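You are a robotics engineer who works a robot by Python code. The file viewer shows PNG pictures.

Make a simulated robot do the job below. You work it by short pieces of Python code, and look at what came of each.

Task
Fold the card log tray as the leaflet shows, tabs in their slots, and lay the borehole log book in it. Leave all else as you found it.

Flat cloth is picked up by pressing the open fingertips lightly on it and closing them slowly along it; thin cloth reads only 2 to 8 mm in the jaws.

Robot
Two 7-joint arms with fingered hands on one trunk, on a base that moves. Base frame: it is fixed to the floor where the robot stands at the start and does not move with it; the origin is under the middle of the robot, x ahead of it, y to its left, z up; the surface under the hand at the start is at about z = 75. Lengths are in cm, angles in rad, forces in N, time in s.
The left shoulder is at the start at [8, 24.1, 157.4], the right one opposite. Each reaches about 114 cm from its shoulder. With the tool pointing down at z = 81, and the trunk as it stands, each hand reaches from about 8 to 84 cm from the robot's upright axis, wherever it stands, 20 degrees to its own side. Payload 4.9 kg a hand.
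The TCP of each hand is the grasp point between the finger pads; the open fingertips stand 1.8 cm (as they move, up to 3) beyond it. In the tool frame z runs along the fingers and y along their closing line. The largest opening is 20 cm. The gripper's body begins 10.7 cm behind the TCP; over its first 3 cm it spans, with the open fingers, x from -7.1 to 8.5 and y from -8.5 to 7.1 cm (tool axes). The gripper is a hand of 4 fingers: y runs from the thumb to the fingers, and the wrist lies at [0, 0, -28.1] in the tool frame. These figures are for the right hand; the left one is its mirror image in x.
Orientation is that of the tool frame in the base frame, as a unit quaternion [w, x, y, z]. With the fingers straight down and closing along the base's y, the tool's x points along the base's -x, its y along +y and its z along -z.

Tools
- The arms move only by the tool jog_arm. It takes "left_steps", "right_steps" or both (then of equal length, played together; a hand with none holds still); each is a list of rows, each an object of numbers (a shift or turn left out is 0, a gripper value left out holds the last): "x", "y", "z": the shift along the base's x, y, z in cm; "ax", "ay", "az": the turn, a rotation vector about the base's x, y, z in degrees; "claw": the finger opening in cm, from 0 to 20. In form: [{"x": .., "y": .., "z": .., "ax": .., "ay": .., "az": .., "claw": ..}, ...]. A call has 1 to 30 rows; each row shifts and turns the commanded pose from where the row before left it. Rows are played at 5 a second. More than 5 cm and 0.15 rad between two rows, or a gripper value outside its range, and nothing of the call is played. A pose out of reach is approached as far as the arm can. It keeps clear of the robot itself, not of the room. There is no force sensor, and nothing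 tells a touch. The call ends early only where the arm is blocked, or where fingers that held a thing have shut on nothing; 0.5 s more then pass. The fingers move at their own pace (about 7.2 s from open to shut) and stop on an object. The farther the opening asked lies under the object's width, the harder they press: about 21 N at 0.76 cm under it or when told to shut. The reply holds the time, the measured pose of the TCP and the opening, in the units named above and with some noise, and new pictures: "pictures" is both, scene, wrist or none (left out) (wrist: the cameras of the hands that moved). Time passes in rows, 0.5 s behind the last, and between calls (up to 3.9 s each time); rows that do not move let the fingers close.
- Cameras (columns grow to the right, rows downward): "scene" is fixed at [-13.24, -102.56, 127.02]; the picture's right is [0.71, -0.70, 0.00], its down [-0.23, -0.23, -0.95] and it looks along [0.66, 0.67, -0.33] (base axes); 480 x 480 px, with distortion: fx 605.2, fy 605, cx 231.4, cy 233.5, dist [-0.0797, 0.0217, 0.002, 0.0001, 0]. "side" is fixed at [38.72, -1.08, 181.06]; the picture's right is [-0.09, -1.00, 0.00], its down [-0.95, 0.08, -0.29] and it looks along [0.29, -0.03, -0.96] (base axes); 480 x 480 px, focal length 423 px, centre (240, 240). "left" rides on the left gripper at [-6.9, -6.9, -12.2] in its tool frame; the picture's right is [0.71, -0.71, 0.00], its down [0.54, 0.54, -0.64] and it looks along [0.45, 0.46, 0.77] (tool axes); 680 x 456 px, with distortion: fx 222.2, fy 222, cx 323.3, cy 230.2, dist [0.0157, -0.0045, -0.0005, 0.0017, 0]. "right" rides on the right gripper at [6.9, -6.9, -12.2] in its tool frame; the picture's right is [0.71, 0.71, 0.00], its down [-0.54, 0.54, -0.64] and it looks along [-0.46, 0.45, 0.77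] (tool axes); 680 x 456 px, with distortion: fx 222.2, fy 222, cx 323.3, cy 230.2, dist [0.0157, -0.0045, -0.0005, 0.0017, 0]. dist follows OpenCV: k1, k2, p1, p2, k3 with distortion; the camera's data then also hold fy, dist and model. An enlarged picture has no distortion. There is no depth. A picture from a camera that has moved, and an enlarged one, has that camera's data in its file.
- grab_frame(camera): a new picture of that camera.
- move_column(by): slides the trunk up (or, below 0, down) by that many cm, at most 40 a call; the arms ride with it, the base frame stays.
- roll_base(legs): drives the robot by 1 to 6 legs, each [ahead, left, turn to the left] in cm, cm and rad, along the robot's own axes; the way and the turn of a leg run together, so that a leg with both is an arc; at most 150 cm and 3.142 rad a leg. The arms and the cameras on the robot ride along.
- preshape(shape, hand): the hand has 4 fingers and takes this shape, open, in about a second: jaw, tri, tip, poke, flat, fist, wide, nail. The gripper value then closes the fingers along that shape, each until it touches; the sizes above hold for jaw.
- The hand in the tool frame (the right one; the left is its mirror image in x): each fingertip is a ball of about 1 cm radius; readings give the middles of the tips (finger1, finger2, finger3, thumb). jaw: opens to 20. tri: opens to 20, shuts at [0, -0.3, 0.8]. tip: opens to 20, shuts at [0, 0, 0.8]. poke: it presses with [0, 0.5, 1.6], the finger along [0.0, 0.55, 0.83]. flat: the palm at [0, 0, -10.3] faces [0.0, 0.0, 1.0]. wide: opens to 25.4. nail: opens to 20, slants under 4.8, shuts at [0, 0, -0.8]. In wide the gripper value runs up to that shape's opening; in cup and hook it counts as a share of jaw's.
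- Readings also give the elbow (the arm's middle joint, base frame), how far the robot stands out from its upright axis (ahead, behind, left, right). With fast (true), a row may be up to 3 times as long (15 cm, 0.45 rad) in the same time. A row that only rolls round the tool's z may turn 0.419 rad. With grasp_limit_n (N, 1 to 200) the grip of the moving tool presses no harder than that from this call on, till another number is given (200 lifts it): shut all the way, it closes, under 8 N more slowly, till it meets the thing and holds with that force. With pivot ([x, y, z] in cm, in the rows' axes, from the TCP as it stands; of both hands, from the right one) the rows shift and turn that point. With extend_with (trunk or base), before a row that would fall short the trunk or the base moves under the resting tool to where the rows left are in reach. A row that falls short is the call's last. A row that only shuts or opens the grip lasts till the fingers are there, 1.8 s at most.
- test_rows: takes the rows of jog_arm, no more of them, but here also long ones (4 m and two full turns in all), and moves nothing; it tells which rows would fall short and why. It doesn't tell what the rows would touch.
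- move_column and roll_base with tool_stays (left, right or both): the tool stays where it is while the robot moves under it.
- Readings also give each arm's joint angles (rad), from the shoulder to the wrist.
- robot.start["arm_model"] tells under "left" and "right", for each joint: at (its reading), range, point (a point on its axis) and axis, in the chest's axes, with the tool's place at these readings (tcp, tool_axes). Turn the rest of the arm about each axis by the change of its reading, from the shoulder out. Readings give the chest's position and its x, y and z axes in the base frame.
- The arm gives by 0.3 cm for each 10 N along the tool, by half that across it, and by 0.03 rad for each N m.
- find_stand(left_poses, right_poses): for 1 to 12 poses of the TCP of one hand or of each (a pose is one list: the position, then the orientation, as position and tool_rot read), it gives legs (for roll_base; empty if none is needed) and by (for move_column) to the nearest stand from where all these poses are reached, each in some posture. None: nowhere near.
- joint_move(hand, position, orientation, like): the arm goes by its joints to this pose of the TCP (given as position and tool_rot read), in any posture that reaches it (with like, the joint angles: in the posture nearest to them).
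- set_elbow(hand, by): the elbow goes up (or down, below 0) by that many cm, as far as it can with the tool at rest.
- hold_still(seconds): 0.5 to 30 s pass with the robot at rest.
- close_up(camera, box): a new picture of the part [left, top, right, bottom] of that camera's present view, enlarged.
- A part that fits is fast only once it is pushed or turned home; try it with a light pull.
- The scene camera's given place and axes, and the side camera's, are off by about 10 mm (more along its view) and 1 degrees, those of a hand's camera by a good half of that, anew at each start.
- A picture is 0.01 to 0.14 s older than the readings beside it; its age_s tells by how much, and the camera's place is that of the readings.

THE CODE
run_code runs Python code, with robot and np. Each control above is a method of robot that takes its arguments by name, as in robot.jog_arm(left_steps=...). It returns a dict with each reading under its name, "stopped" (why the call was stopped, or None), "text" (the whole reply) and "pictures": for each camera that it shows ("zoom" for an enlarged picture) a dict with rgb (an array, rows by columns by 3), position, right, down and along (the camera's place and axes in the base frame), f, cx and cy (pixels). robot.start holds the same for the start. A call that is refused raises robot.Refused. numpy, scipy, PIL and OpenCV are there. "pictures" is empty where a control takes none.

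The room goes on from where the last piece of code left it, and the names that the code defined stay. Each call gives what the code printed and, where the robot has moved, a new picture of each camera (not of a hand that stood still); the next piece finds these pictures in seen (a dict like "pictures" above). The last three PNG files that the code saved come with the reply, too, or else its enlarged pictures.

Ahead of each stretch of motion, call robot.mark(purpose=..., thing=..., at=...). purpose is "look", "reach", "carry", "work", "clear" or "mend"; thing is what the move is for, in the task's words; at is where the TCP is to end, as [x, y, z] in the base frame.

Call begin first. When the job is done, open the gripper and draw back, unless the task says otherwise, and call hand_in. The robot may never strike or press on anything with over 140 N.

Request:
begin()

```text
The code runs in /workdir/runs/start0.
time_s: 0.0
left_position: [53.78, 46.0, 98.29]
left_tool_rot: [-0.001, 0.0, 1.0, 0.0]
left_width: 19.98
left_shape: jaw
left_fingertips: [[-10.94, -0.01, 0.77], [-0.01, 11.02, 0.78], [10.99, 0.02, 0.85], [0.04, -11.02, 0.83]]
left_joint angles: [-0.653, 0.644, 1.58, 1.829, -0.658, -1.77, 0.49]
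left_elbow: [31.96, 11.03, 121.71]
right_position: [55.79, -38.46, 98.46]
right_tool_rot: [-0.001, -0.001, 1.0, 0.0]
right_width: 19.99
right_shape: jaw
right_fingertips: [[10.95, 0.0, 0.76], [-0.07, 11.0, 0.83], [-10.9, 0.03, 0.78], [0.02, -11.08, 0.82]]
right_joint angles: [0.541, 0.138, -0.271, 1.857, 0.042, -1.988, -1.827]
right_elbow: [17.25, -28.64, 113.82]
trunk travel left (down, up): [-59.2, 24.8]
robot x, y, heading: [0.36, 0.04, 0.001]
stands out: [67.7, 30.0, 58.2, 50.6]
chest position: [0.62, -0.06, 157.36]
chest axes: [[1.0, 0.0, -0.0036], [0.0, 1.0, 0.0004], [0.0036, -0.0004, 1.0]]
at 0 s; pictures: scene, right, left, side
```

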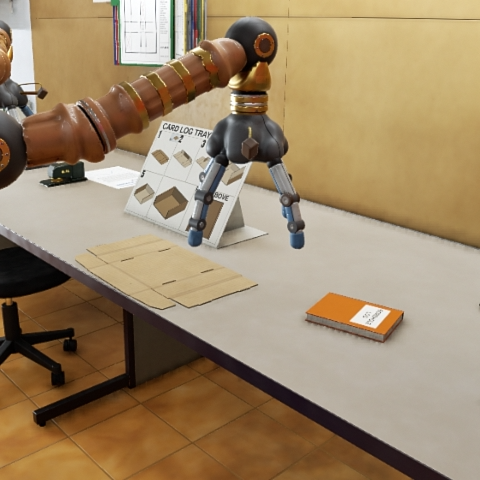

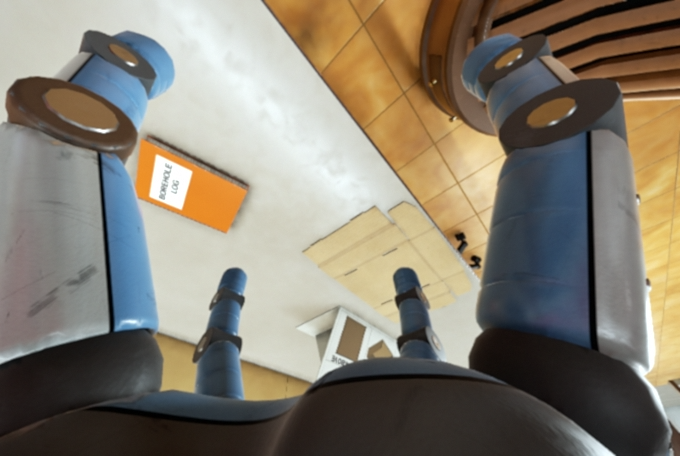

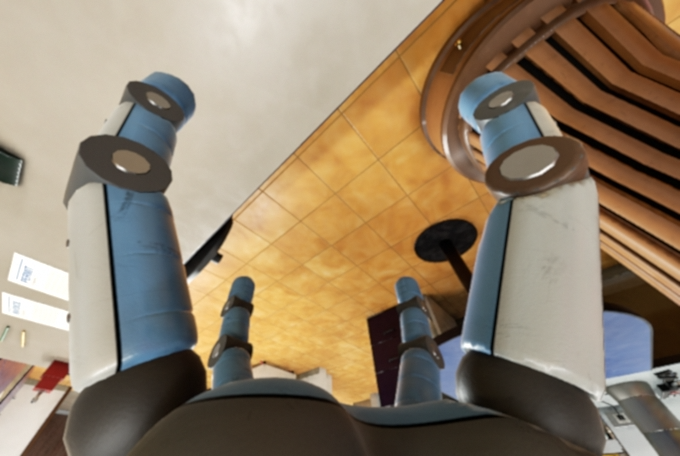

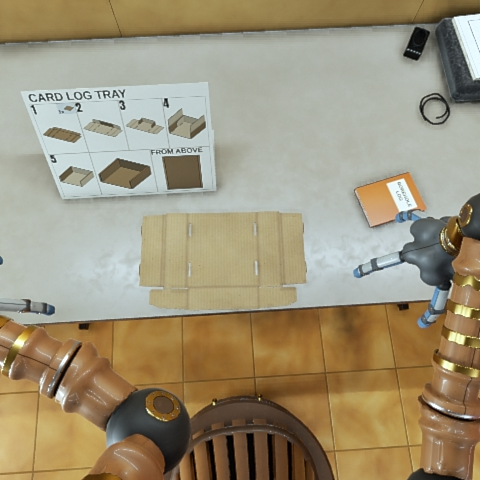

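```python
from PIL import Image
import json
def sv(p,name):
    Image.fromarray(p['rgb']).save(name)
r=robot.close_up(camera='side',box=[15,70,225,210]); p=r['pictures']['zoom']; sv(p,'a.png'); print({k:v for k,v in p.items() if k!='rgb'}, p['rgb'].shape)
r=robot.close_up(camera='side',box=[130,170,315,355]); p2=r['pictures']['zoom']; sv(p2,'b.png'); print({k:v for k,v in p2.items() if k!='rgb'})
r=robot.close_up(camera='scene',box=[65,170,265,370]); p3=r['pictures']['zoom']; sv(p3,'c.png');print({k:v for k,v in p3.items() if k!='rgb'})
print(robot.start.keys())
print(robot.start['arm_model'])
```

```text
{'position': array([ 38.72,  -1.08, 181.06]), 'right': array([-0.0886, -0.9961,  0.    ]), 'down': array([-0.9528,  0.0847, -0.2917]), 'along': array([ 0.2905, -0.0258, -0.9565]), 'f': 965.9, 'cx': 514.3, 'cy': 468.6, 'age_s': 0.013} (480, 480, 3)
{'position': array([ 38.72,  -1.08, 181.06]), 'right': array([-0.0886, -0.9961,  0.    ]), 'down': array([-0.9528,  0.0847, -0.2917]), 'along': array([ 0.2905, -0.0258, -0.9565]), 'f': 1096.5, 'cx': 285.4, 'cy': 181.6, 'age_s': 0.013}
{'position': array([ -13.24, -102.56,  127.02]), 'right': array([ 0.7128, -0.7014,  0.    ]), 'down': array([-0.2291, -0.2329, -0.9451]), 'along': array([ 0.6629,  0.6737, -0.3267]), 'f': 1440.2, 'cx': 399.7, 'cy': 152.4, 'age_s': 0.045}
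dict_keys(['stopped', 'text', 'time_s', 'left_position', 'left_tool_rot', 'left_width', 'left_shape', 'left_fingertips', 'left_joint angles', 'left_elbow', 'right_position', 'right_tool_rot', 'right_width', 'right_shape', 'right_fingertips', 'right_joint angles', 'right_elbow', 'trunk travel left (down, up)', 'robot x, y, heading', 'stands out', 'chest position', 'chest axes', 'pictures', 'arm_model'])
{'left': {'at': [-0.65275, 0.64472, 1.579, 1.82876, -0.65799, -1.77011, 0.48956], 'range': [[-1.8675, 1.8675], [-1.15192, 2.16421], [-2.56563, 2.56563], [0.03491, 2.56563], [-2.86234, 2.86234], [-2.00713, 2.00713], [-3.00197, 3.00197]], 'point': [[7.4, 24.16, 11.06], [7.44, 24.15, 0.03], [13.88, 19.25, -10.67], [31.41, 11.12, -35.64], [40.04, 21.93, -36.19], [52.95, 46.21, -30.56], [52.99, 46.21, -37.56]], 'axis': [[-0.0036, 0.0004, 1.0], [-0.6074, -0.7944, -0.0019], [-0.4802, 0.3653, 0.7974], [0.6377, -0.4788, 0.6034], [-0.4598, -0.8651, -0.2005], [0.8825, -0.4703, 0.0055], [-0.0061, 0.0003, 1.0]], 'slides': [False, False, False, False, False, False, False], 'tcp': [53.12, 46.2, -58.63], 'tool_axes': [[-1.0, 0.0001, -0.0061], [0.0001, 1.0, -0.0003], [0.0061, -0.0003, -1.0]]}, 'right': {'at': [0.5414, 0.1384, -0.2714, 1.8572, 0.04102, -1.98793, -1.82666], 'range': [[-1.8675, 1.8675], [-1.15192, 2.16421], [-2.56563, 2.56563], [0.03491, 2.56563], [-2.86234, 2.86234], [-2.00713, 2.00713], [-3.00197, 3.00197]], 'point': [[7.4, -24.03, 11.08], [7.44, -24.04, 0.05], [9.07, -24.99, -13.23], [16.84, -28.31, -43.66], [30.09, -31.96, -42.01], [54.85, -38.45, -30.49], [54.89, -38.45, -37.49]], 'axis': [[0.0036, -0.0004, -1.0], [-0.5153, -0.857, -0.0015], [0.1217, -0.0714, -0.99], [-0.2691, -0.9624, 0.0364], [0.8821, -0.2311, 0.4104], [-0.253, -0.9675, -0.0011], [0.0059, -0.0004, -1.0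]], 'slides': [False, False, False, False, False, False, False], 'tcp': [55.02, -38.46, -58.56], 'tool_axes': [[-1.0, -0.0001, -0.0059], [-0.0001, 1.0, -0.0004], [0.0059, -0.0004, -1.0]]}}
at 0 s; pictures: a.png, b.png, c.png
```

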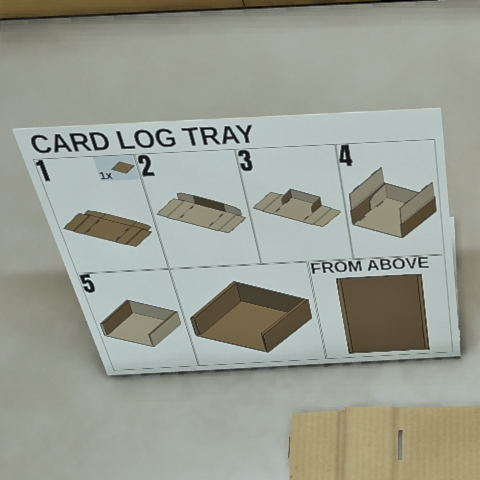

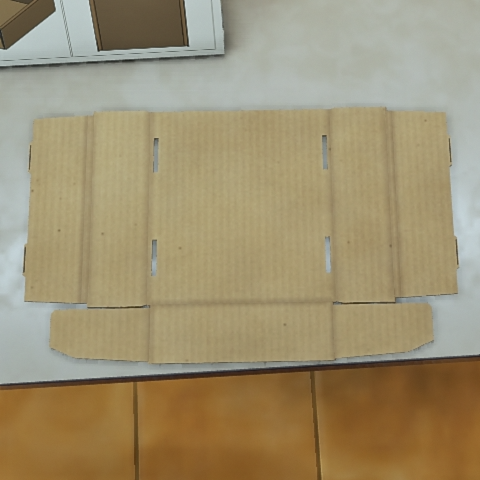

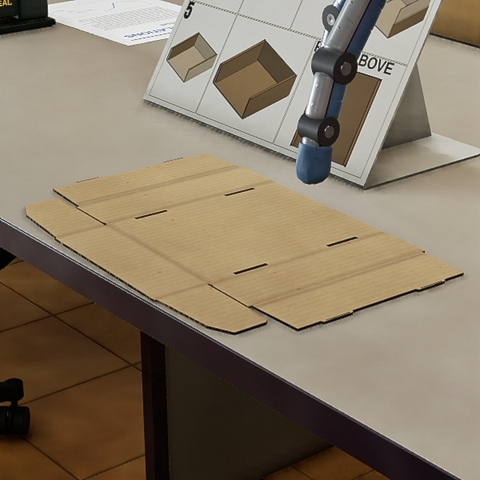

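```python
def zoom(cam,box,name=None,scale=1):
    r=robot.close_up(camera=cam,box=box); p=r['pictures']['zoom']
    if name:
        im=Image.fromarray(p['rgb'])
        if scale!=1: im=im.resize((int(im.width*scale),int(im.height*scale)),Image.LANCZOS)
        im.save(name)
    return p
zoom('side',[35,90,125,180],'a.png',2)
zoom('side',[120,85,210,175],'b.png',2)
zoom('side',[50,120,155,225],'c.png',2);
```

```text
at 0 s; pictures: a.png, b.png, c.png
```

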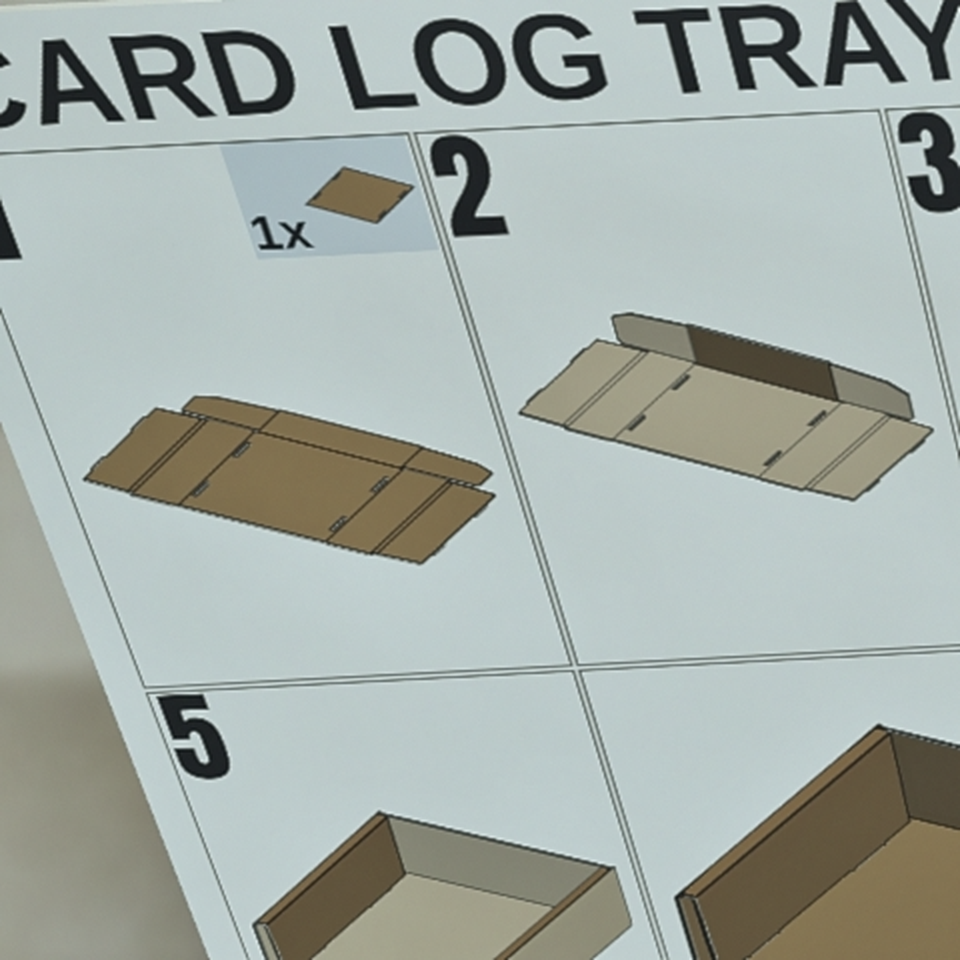

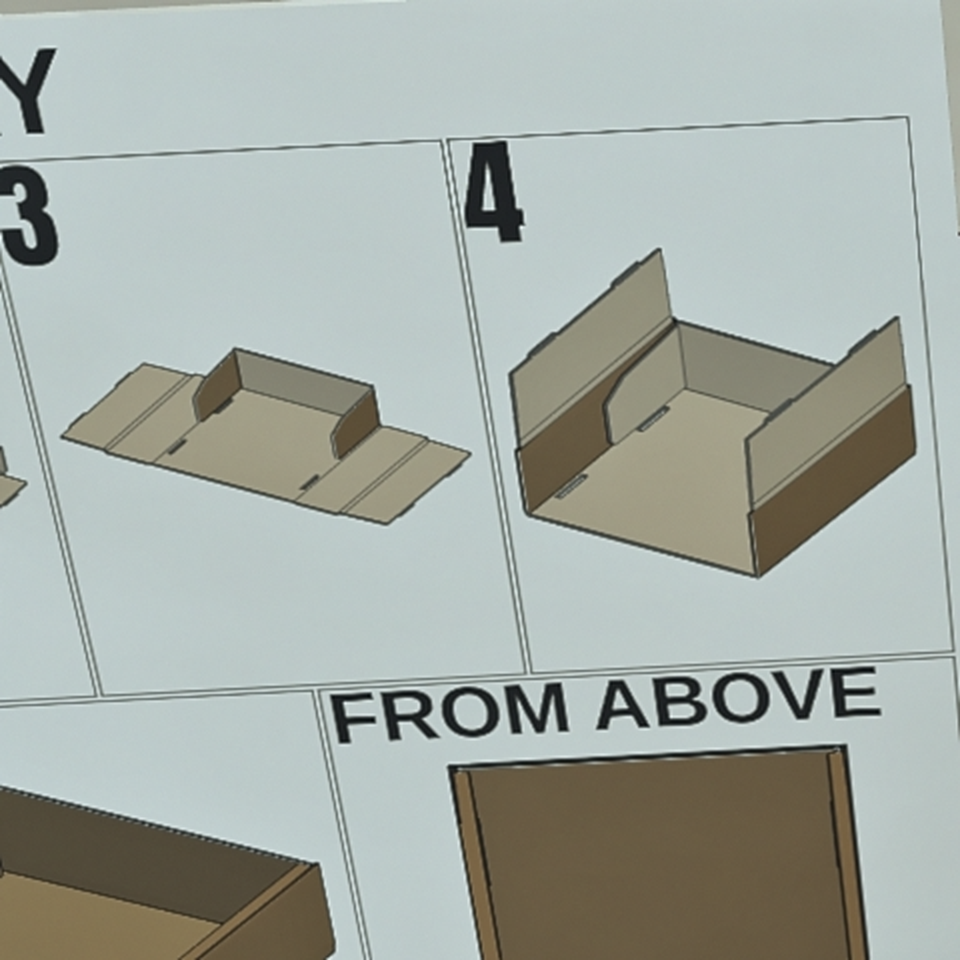

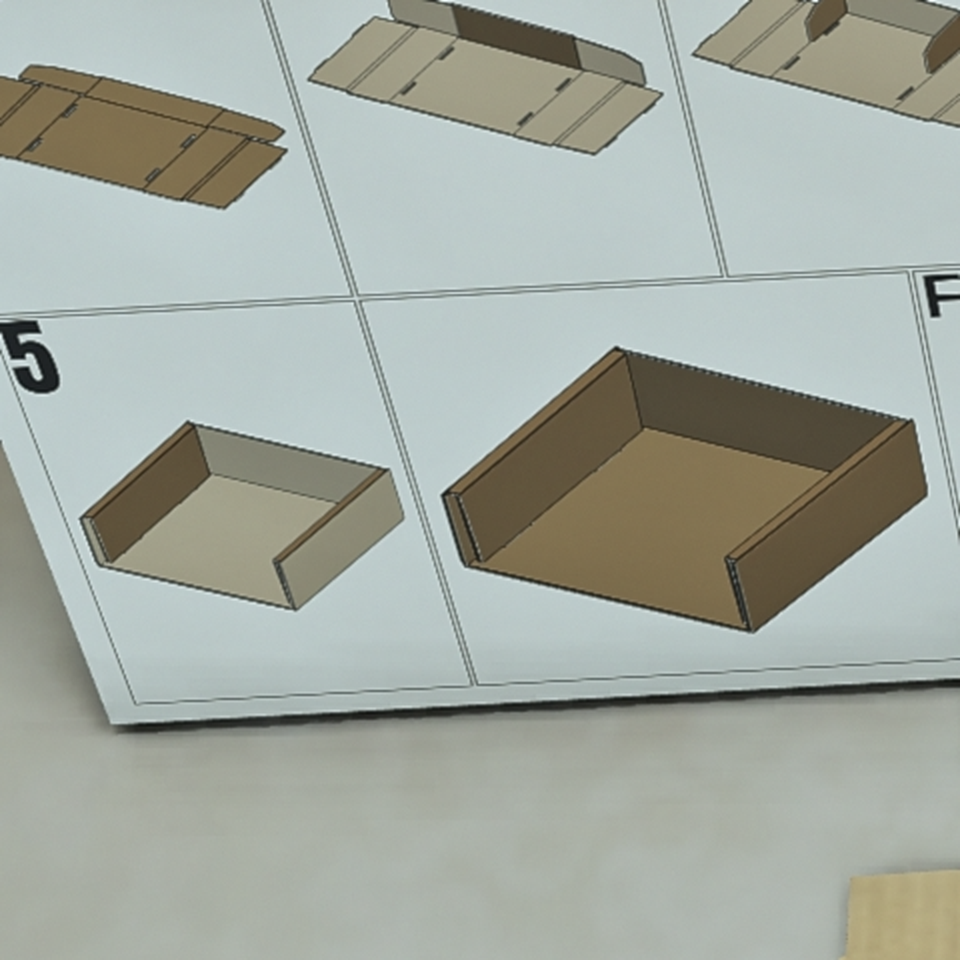

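```python
Z={}
Z['sL']=zoom('side',[130,205,240,315],'a.png',2)
Z['sR']=zoom('side',[210,205,320,315],'b.png',2)
Z['c']=zoom('scene',[140,225,260,345],'c.png',2);
for k in Z: print(k,{a:b for a,b in Z[k].items() if a in('f','cx','cy')})
```

```text
sL {'f': 1844.1, 'cx': 480.0, 'cy': 152.7}
sR {'f': 1844.1, 'cx': 130.9, 'cy': 152.7}
c {'f': 2411.9, 'cx': 365.6, 'cy': 34.0}
at 0 s; pictures: a.png, b.png, c.png
```

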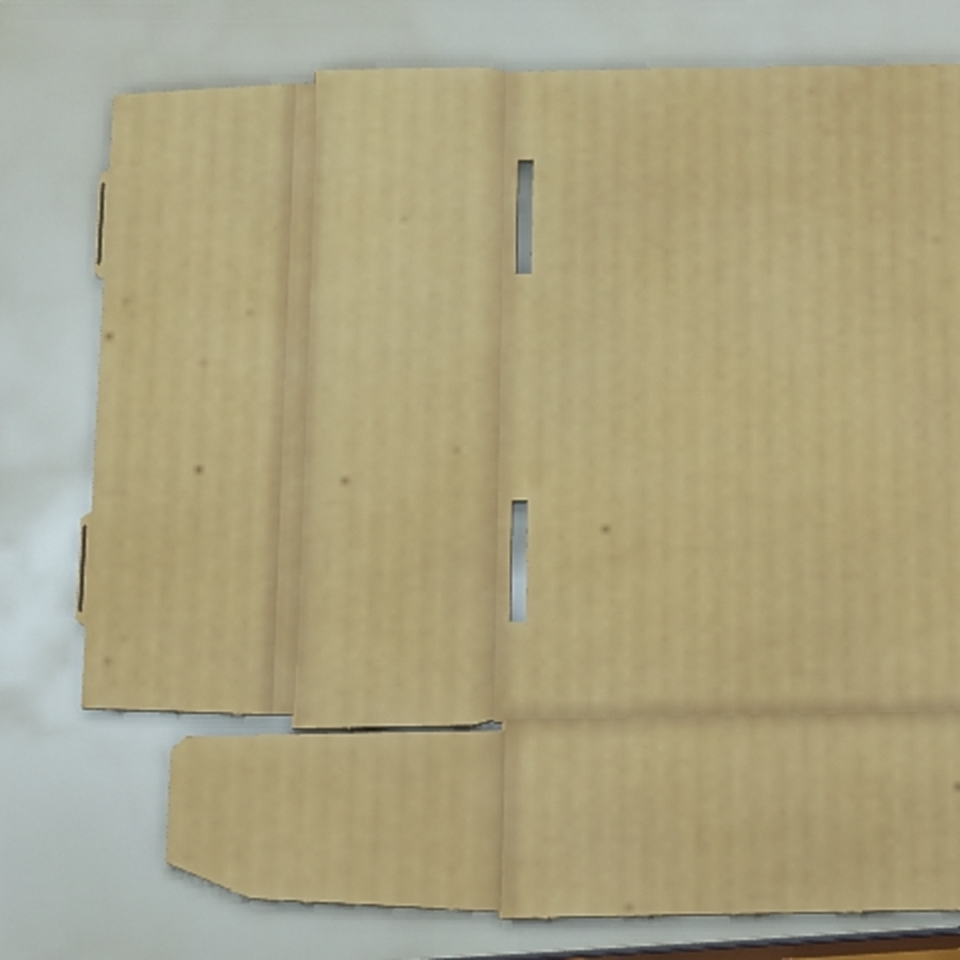

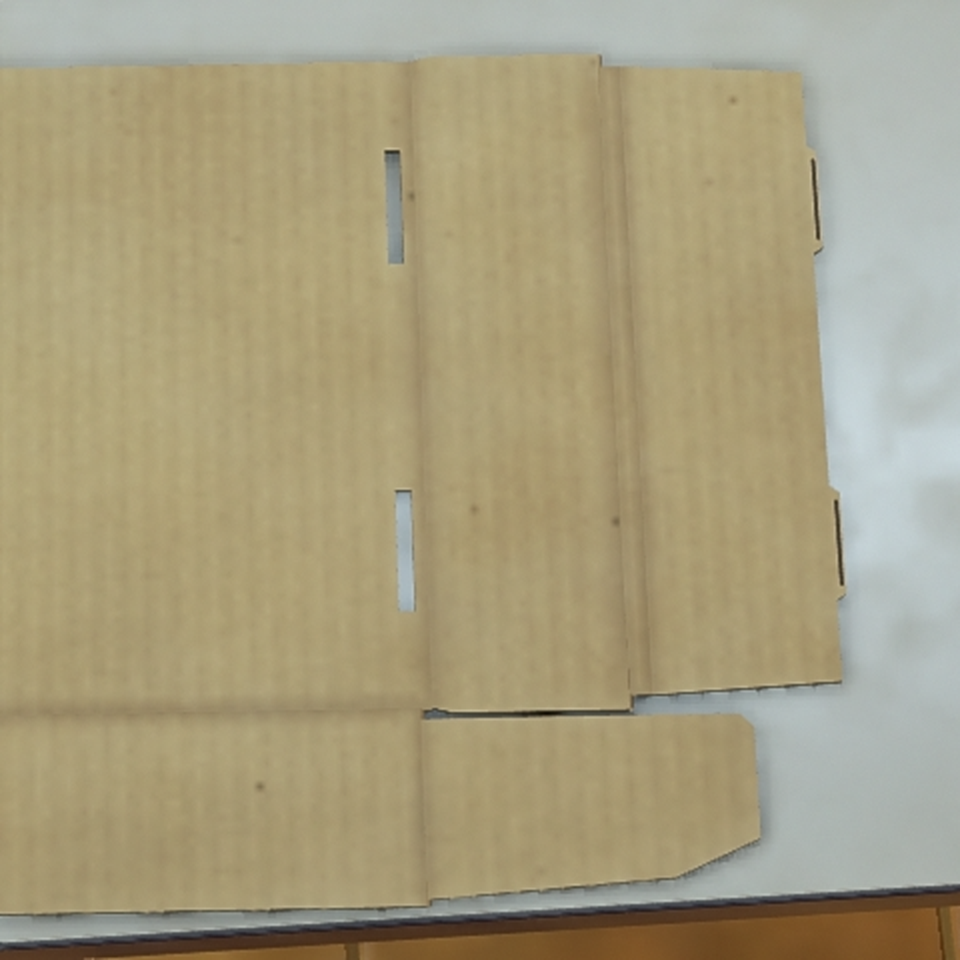

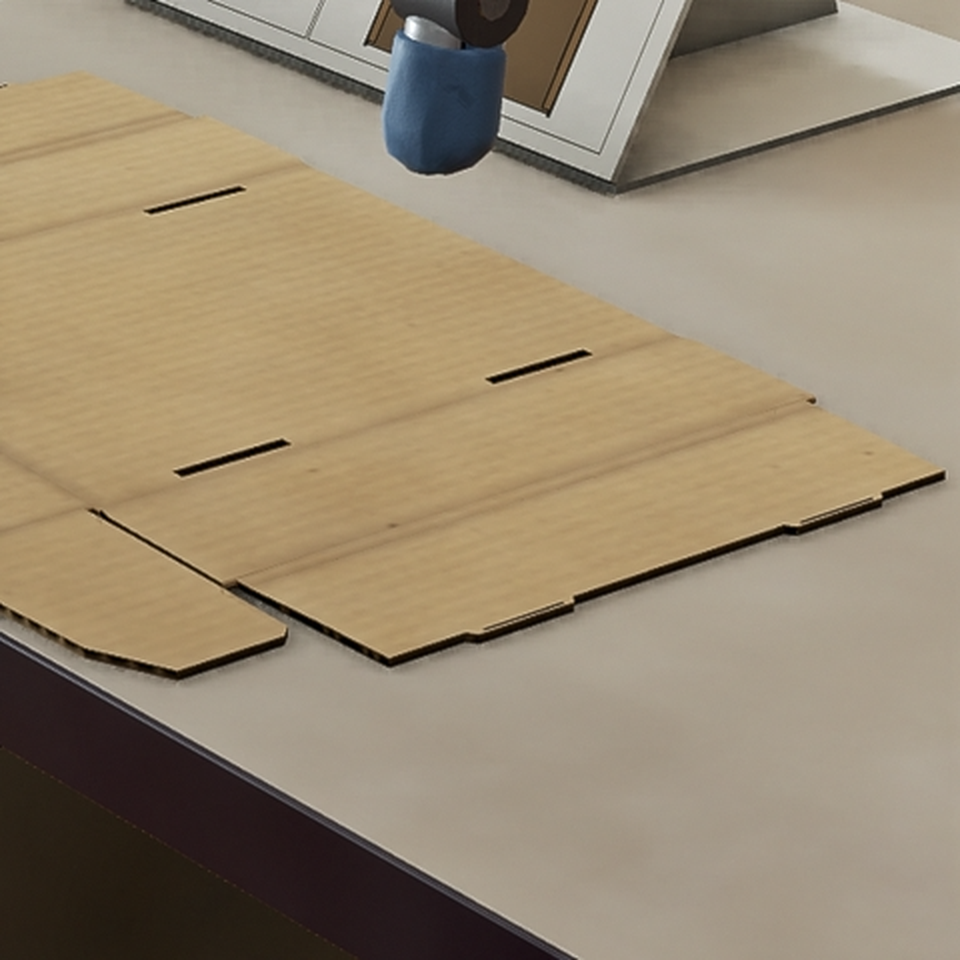

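```python
np.set_printoptions(precision=2,suppress=True,linewidth=160)
def ray(p,u,v,s=1):
    # u,v in picture scaled by s
    u=u/s; v=v/s
    d=p['along']+p['right']*(u-p['cx'])/p['f']+p['down']*(v-p['cy'])/p['f']
    return np.array(p['position'],float), d/np.linalg.norm(d)
def onz(p,u,v,z,s=1):
    o,d=ray(p,u,v,s); return o+d*(z-o[2])/d[2]
def tri(*rays):
    A=np.zeros((3,3));b=np.zeros(3)
    for o,d in rays:
        M=np.eye(3)-np.outer(d,d);A+=M;b+=M@o
    x=np.linalg.solve(A,b)
    return x,[round(float(np.linalg.norm((np.eye(3)-np.outer(d,d))@(x-o))),2) for o,d in rays]
def proj(p,X,s=1):
    X=np.asarray(X,float)-p['position']
    z=X@p['along']
    return np.stack([(X@p['right'])/z*p['f']+p['cx'],(X@p['down'])/z*p['f']+p['cy']],-1)*s
pairs={'R inner far':((802,72),(944,471)),'R inner near':((842,681),(391,657)),'R wall far':((601,55),(815,398)),'R wall near':((632,709),(228,585)),
'R base near':((424,711),(97,510)),'R ear tip1':((752,728),(287,626)),'R ear tip2':((760,838),(180,671)),'R ear3':((679,877),(88,649)),
'slotRfar a':((392,151),(588,351)),'slotRfar b':((396,263),(489,381)),'slotRnear a':((403,491),(286,441)),'slotRnear b':((407,611),(177,474))}
for k,(a,b) in pairs.items():
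    print(k,*tri(ray(Z['sR'],*a,2),ray(Z['c'],*b,2)),onz(Z['sR'],*a,75.3,2),onz(Z['c'],*b,75.3,2))
pairs={'slotLfar a':((526,160),(242,187)),'slotLfar b':((523,273),(147,212)),'L wall far':((315,72),(200,116)),'L inner far':((113,97),(82,70))}
for k,(a,b) in pairs.items():
    print(k,*tri(ray(Z['sL'],*a,2),ray(Z['c'],*b,2)),onz(Z['sL'],*a,75.3,2),onz(Z['c'],*b,75.3,2))
for k,a in {'L inner near':(82,708),'L wall near':(293,727),'L base near':(500,720),'L base far':(505,70),'L back top':(500,917),'L ear t1':(172,750),'L ear t2':(167,862),'slotLn a':(519,500),'slotLn b':(517,621),'edge':(600,950)}.items():
    print(k,onz(Z['sL'],*a,75.3,2))
for k,a in {'R base far':(412,60),'R back top':(429,905),'edge':(0,943),'edge2':(950,885)}.items():
    print(k,onz(Z['sR'],*a,75.3,2))
Z['c2']=zoom('scene',[70,225,170,325],'a.png',2)
Z['r']=zoom('right',[290,180,490,330],'b.png',1.5)
Z['bk']=zoom('side',[345,155,435,245],'c.png',2)
```

```text
R inner far [ 76.57 -20.76  73.79] [0.89, 0.89] [ 76.81 -21.04  75.3 ] [ 72.85 -23.09  75.3 ]
R inner near [ 57.56 -19.52  74.11] [0.73, 0.73] [ 57.97 -19.73  75.3 ] [ 55.16 -21.29  75.3 ]
R wall far [ 77.71 -14.67  73.75] [0.87, 0.87] [ 77.9  -14.99  75.3 ] [ 73.93 -17.24  75.3 ]
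R wall near [ 57.33 -13.32  74.04] [0.69, 0.69] [ 57.7  -13.55  75.3 ] [ 54.91 -15.32  75.3 ]
R base near [57.79 -7.24 74.04] [0.7, 0.7] [58.17 -7.53 75.3 ] [55.36 -9.38 75.3 ]
R ear tip1 [ 56.44 -16.72  74.34] [0.65, 0.65] [ 56.83 -16.94  75.3 ] [ 54.46 -18.18  75.3 ]
R ear tip2 [ 53.21 -16.56  74.15] [0.69, 0.69] [ 53.65 -16.77  75.3 ] [ 51.03 -18.3   75.3 ]
R ear3 [ 52.28 -14.08  74.2 ] [0.7, 0.7] [ 52.74 -14.31  75.3 ] [ 50.19 -15.78  75.3 ]
slotRfar a [75.13 -7.94 73.91] [0.82, 0.82] [75.37 -8.31 75.3 ] [ 71.79 -10.41  75.3 ]
slotRfar b [71.51 -7.7  73.95] [0.82, 0.82] [71.81 -8.07 75.3 ] [ 68.37 -10.08  75.3 ]
slotRnear a [64.39 -7.23 74.08] [0.78, 0.78] [64.76 -7.58 75.3 ] [61.72 -9.36 75.3 ]
slotRnear b [60.75 -7.   74.12] [0.76, 0.76] [61.16 -7.33 75.3 ] [58.27 -9.03 75.3 ]
slotLfar a [76.32  9.31 74.03] [0.82, 0.82] [76.6   8.78 75.3 ] [73.2   6.65 75.3 ]
slotLfar b [72.72  9.58 74.05] [0.79, 0.79] [73.02  9.06 75.3 ] [69.79  6.98 75.3 ]
L wall far [79.76 15.68 73.94] [0.87, 0.87] [80.02 15.05 75.3 ] [76.34 12.64 75.3 ]
L inner far [79.54 21.86 74.02] [0.78, 0.78] [79.75 21.22 75.3 ] [76.39 18.88 75.3 ]
L inner near [60.93 22.52 75.3 ]
L wall near [59.83 16.45 75.3 ]
L base near [59.51 10.46 75.3 ]
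L base far [79.57  9.26 75.3 ]
L back top [53.83 10.76 75.3 ]
L ear t1 [59.47 19.95 75.3 ]
L ear t2 [56.24 20.18 75.3 ]
slotLn a [66.01  9.56 75.3 ]
slotLn b [62.38  9.81 75.3 ]
edge [52.64  7.97 75.3 ]
R base far [78.25 -9.21 75.3 ]
R back top [52.58 -7.1  75.3 ]
edge [52.59  5.17 75.3 ]
edge2 [ 51.83 -22.01  75.3 ]
at 0 s; pictures: a.png, b.png, c.png
```

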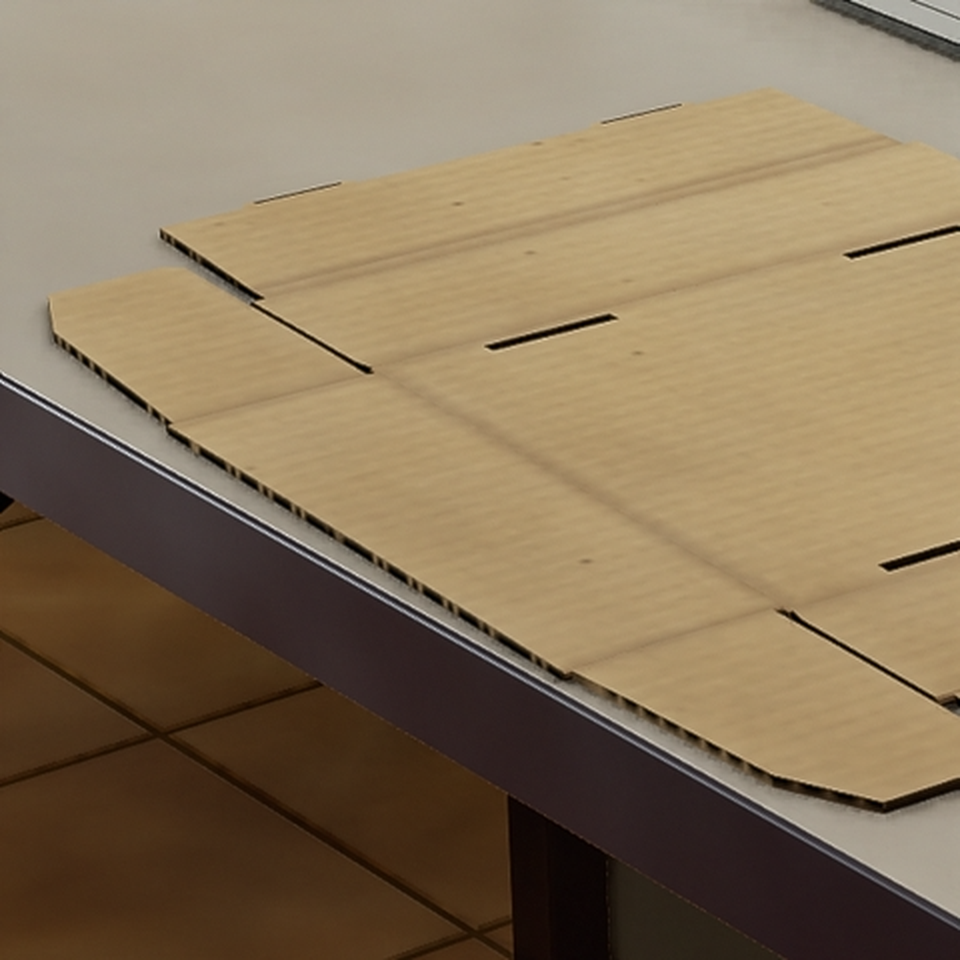

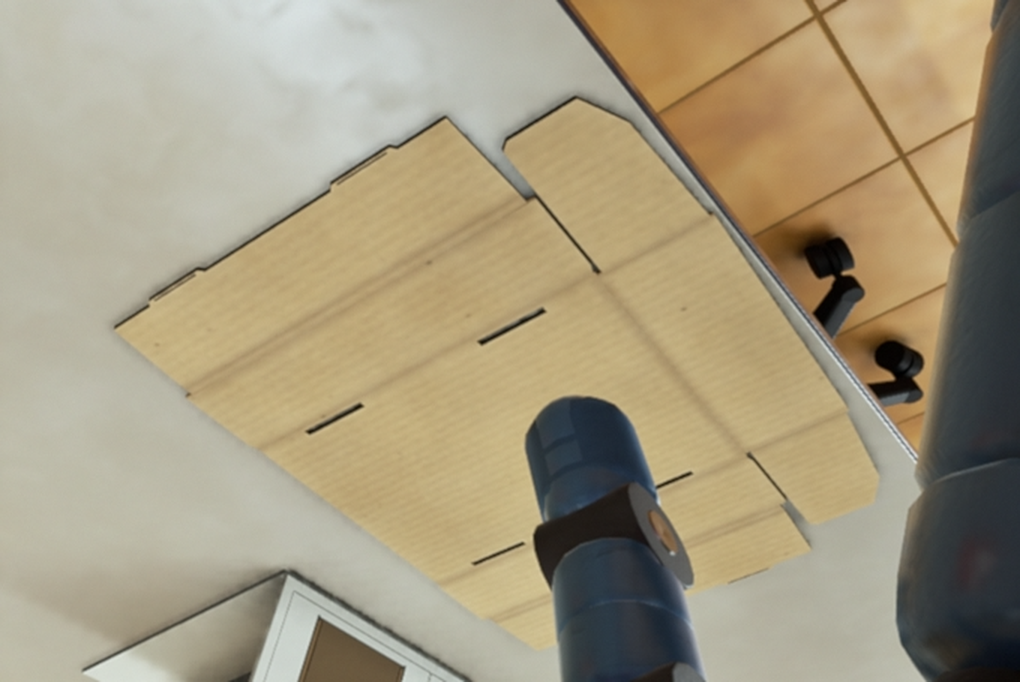

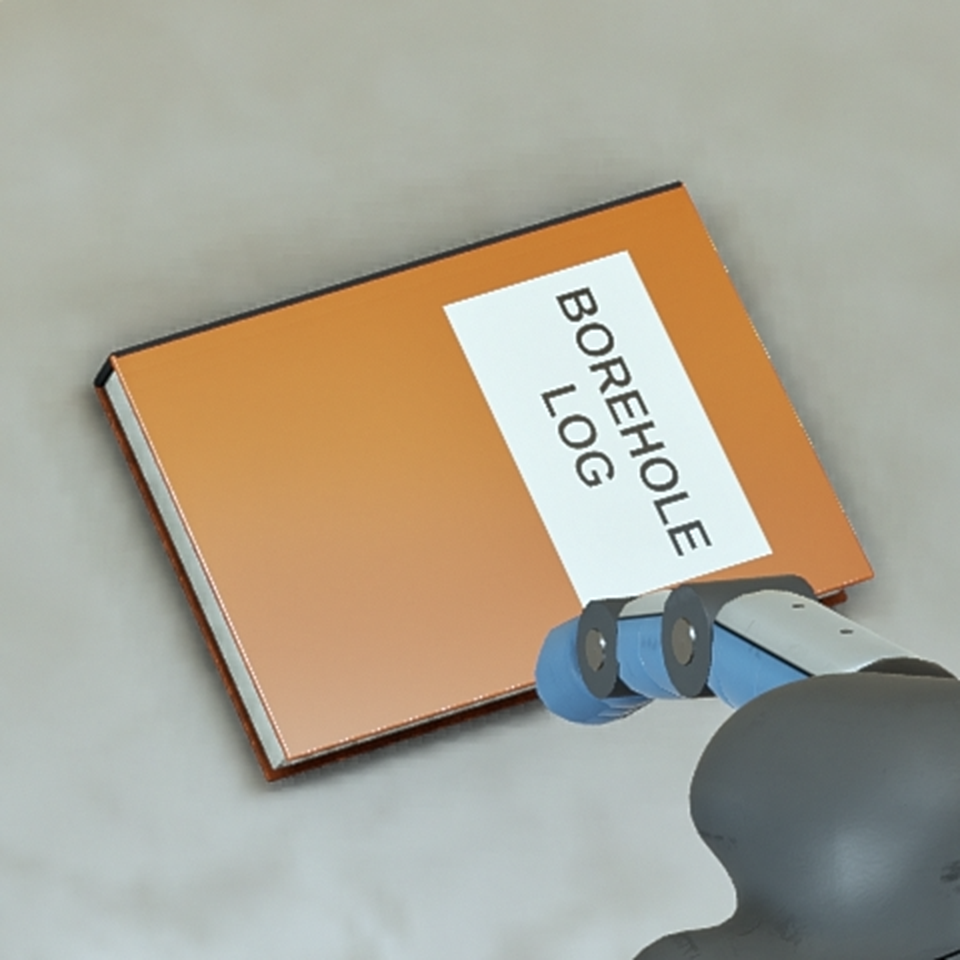

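```python
Z['hs']=zoom('scene',[170,100,330,260],'a.png',2)
Z['hR']=zoom('side',[340,195,480,335],'b.png',2)
Z['hL']=zoom('side',[0,240,100,340],'c.png',2)
S=robot.start
from scipy.spatial.transform import Rotation as Rot
def Rq(q): return Rot.from_quat([q[1],q[2],q[3],q[0]]).as_matrix()
def qR(R):
    q=Rot.from_matrix(R).as_quat(); return [float(q[3]),float(q[0]),float(q[1]),float(q[2])]
def tips(S,h):
    return np.array(S[h+'_position'])+np.array(S[h+'_fingertips'])@Rq(S[h+'_tool_rot']).T
print(tips(S,'right'),tips(S,'left'))
print(proj(Z['hs'],tips(S,'right'),2));print(proj(Z['hR'],tips(S,'right'),2));print(proj(Z['hL'],tips(S,'left'),2))
print({k:{a:b for a,b in v.items() if a!='rgb'} for k,v in S['pictures'].items()})
```

```text
[[ 44.84 -38.48  97.72]
 [ 55.84 -27.46  97.63]
 [ 66.69 -38.41  97.66]
 [ 55.79 -49.54  97.64]] [[64.72 45.99 97.5 ]
 [53.79 57.02 97.51]
 [42.79 46.02 97.46]
 [53.74 34.98 97.46]]
[[227.83 780.26]
 [251.02 613.08]
 [776.31 614.  ]
 [843.88 785.91]]
[[604.47 846.73]
 [153.85 505.07]
 [445.93 129.84]
 [889.74 442.18]]
[[  -9.37  168.86]
 [-597.28  731.85]
 [ -95.68 1243.5 ]
 [ 491.88  638.79]]
{'scene': {'position': array([ -13.24, -102.56,  127.02]), 'right': array([ 0.71, -0.7 ,  0.  ]), 'down': array([-0.23, -0.23, -0.95]), 'along': array([ 0.66,  0.67, -0.33]), 'f': 605.2, 'cx': 231.4, 'cy': 233.5, 'fy': 605.0, 'dist': array([-0.08,  0.02,  0.  ,  0.  ,  0.  ]), 'model': 'radial', 'age_s': 0.045}, 'right': {'position': array([ 48.87, -45.55, 110.57]), 'right': array([-0.71,  0.71,  0.  ]), 'down': array([0.54, 0.54, 0.64]), 'along': array([ 0.45,  0.45, -0.77]), 'f': 222.2, 'cx': 323.3, 'cy': 230.2, 'fy': 222.0, 'dist': array([ 0.02, -0.  , -0.  ,  0.  ,  0.  ]), 'model': 'radial', 'age_s': 0.015}, 'left': {'position': array([ 60.6 ,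  39.35, 110.65]), 'right': array([-0.71, -0.71,  0.  ]), 'down': array([-0.54,  0.54,  0.64]), 'along': array([-0.46,  0.45, -0.77]), 'f': 222.2, 'cx': 323.3, 'cy': 230.2, 'fy': 222.0, 'dist': array([ 0.02, -0.  , -0.  ,  0.  ,  0.  ]), 'model': 'radial', 'age_s': 0.031}, 'side': {'position': array([ 38.72,  -1.08, 181.06]), 'right': array([-0.09, -1.  ,  0.  ]), 'down': array([-0.95,  0.08, -0.29]), 'along': array([ 0.29, -0.03, -0.96]), 'f': 422.6, 'cx': 240.0, 'cy': 240.0, 'age_s': 0.013}}
at 0 s; pictures: a.png, b.png, c.png
```

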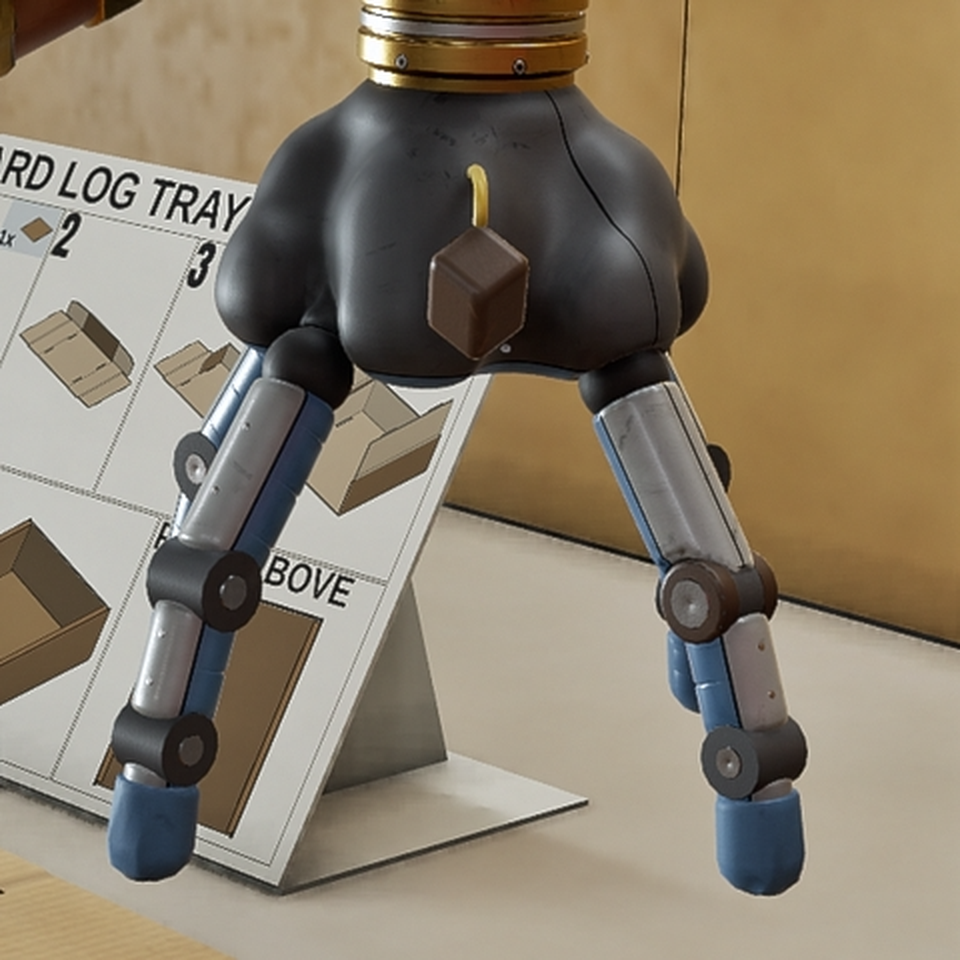

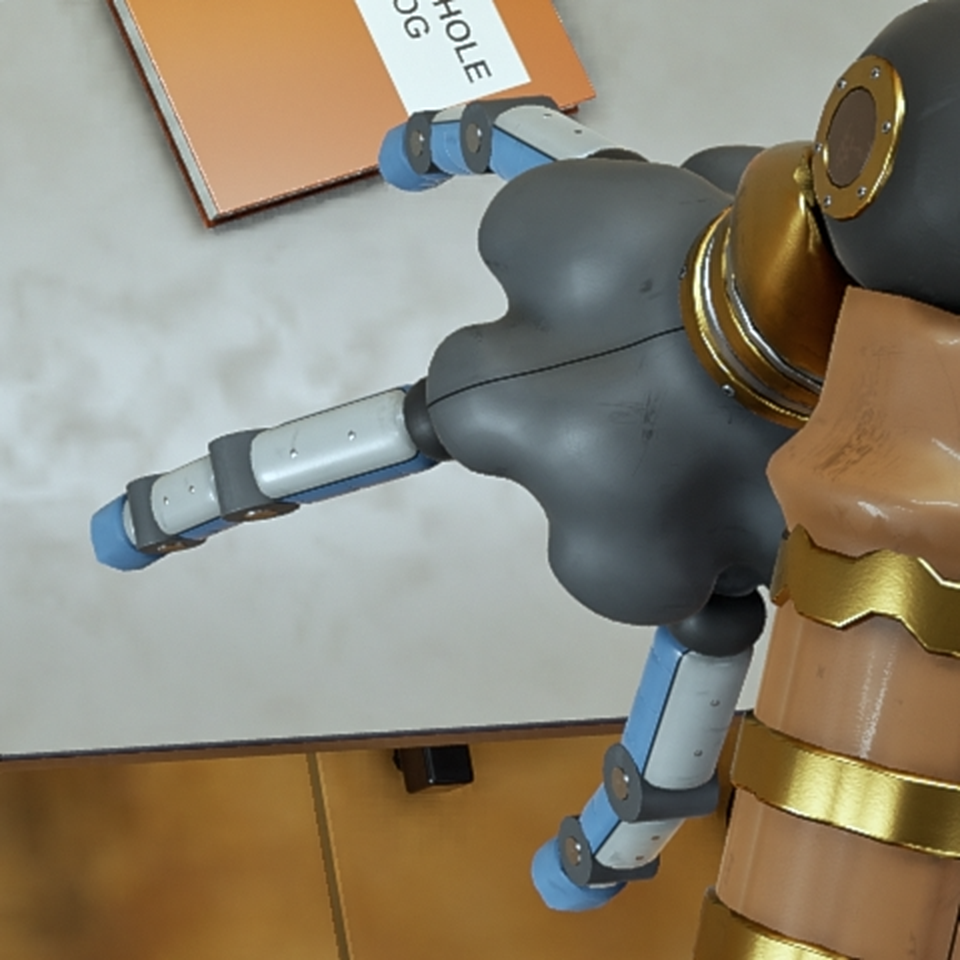

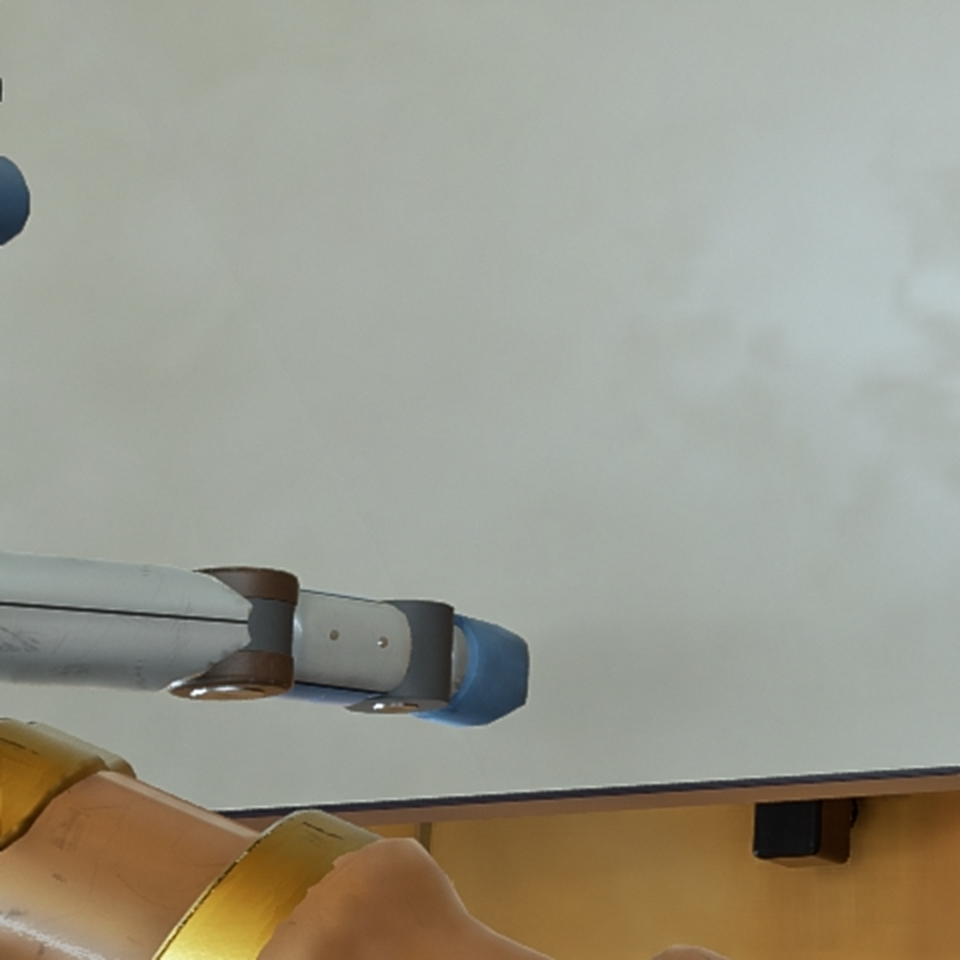

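```python
from PIL import ImageDraw
def sheet(items,name,cols=2):
    ims=[Image.fromarray(i) if isinstance(i,np.ndarray) else i for i in items]
    w=max(i.width for i in ims);h=max(i.height for i in ims)
    out=Image.new('RGB',(w*cols,h*((len(ims)+cols-1)//cols)))
    for k,i in enumerate(ims): out.paste(i,((k%cols)*w,(k//cols)*h))
    out.save(name)
def drawball(im,p,X,r=1.0,s=1,col=(255,0,0)):
    d=ImageDraw.Draw(im); v=X-p['position']; L=np.linalg.norm(v); v=v/L
    if v@p['along']<0.1: return
    a=np.cross(v,[0.3,0.2,1]);a/=np.linalg.norm(a);b=np.cross(v,a)
    t=np.linspace(0,2*np.pi,40)[:,None]
    P=proj(p,X+r*(a*np.cos(t)+b*np.sin(t)),s)
    d.line([tuple(x) for x in P],fill=col)
for h,n in (('right','a.png'),('left','b.png')):
    p=zoom(h,[70,10,570,345]); Z['t'+h]=p
    im=Image.fromarray(p['rgb']).resize((p['rgb'].shape[1]*2,p['rgb'].shape[0]*2),Image.LANCZOS)
    for X in tips(S,h): drawball(im,p,X,1,2)
    print(proj(p,tips(S,h),2))
    im.save(n)
```

```text
[[1116.74  239.38]
 [ 917.05  747.82]
 [ 475.8   747.88]
 [ 274.01  234.29]]
[[ 279.3   212.15]
 [ 472.19  734.96]
 [ 918.44  733.41]
 [1122.41  209.99]]
at 0 s; pictures: a.png, b.png
```

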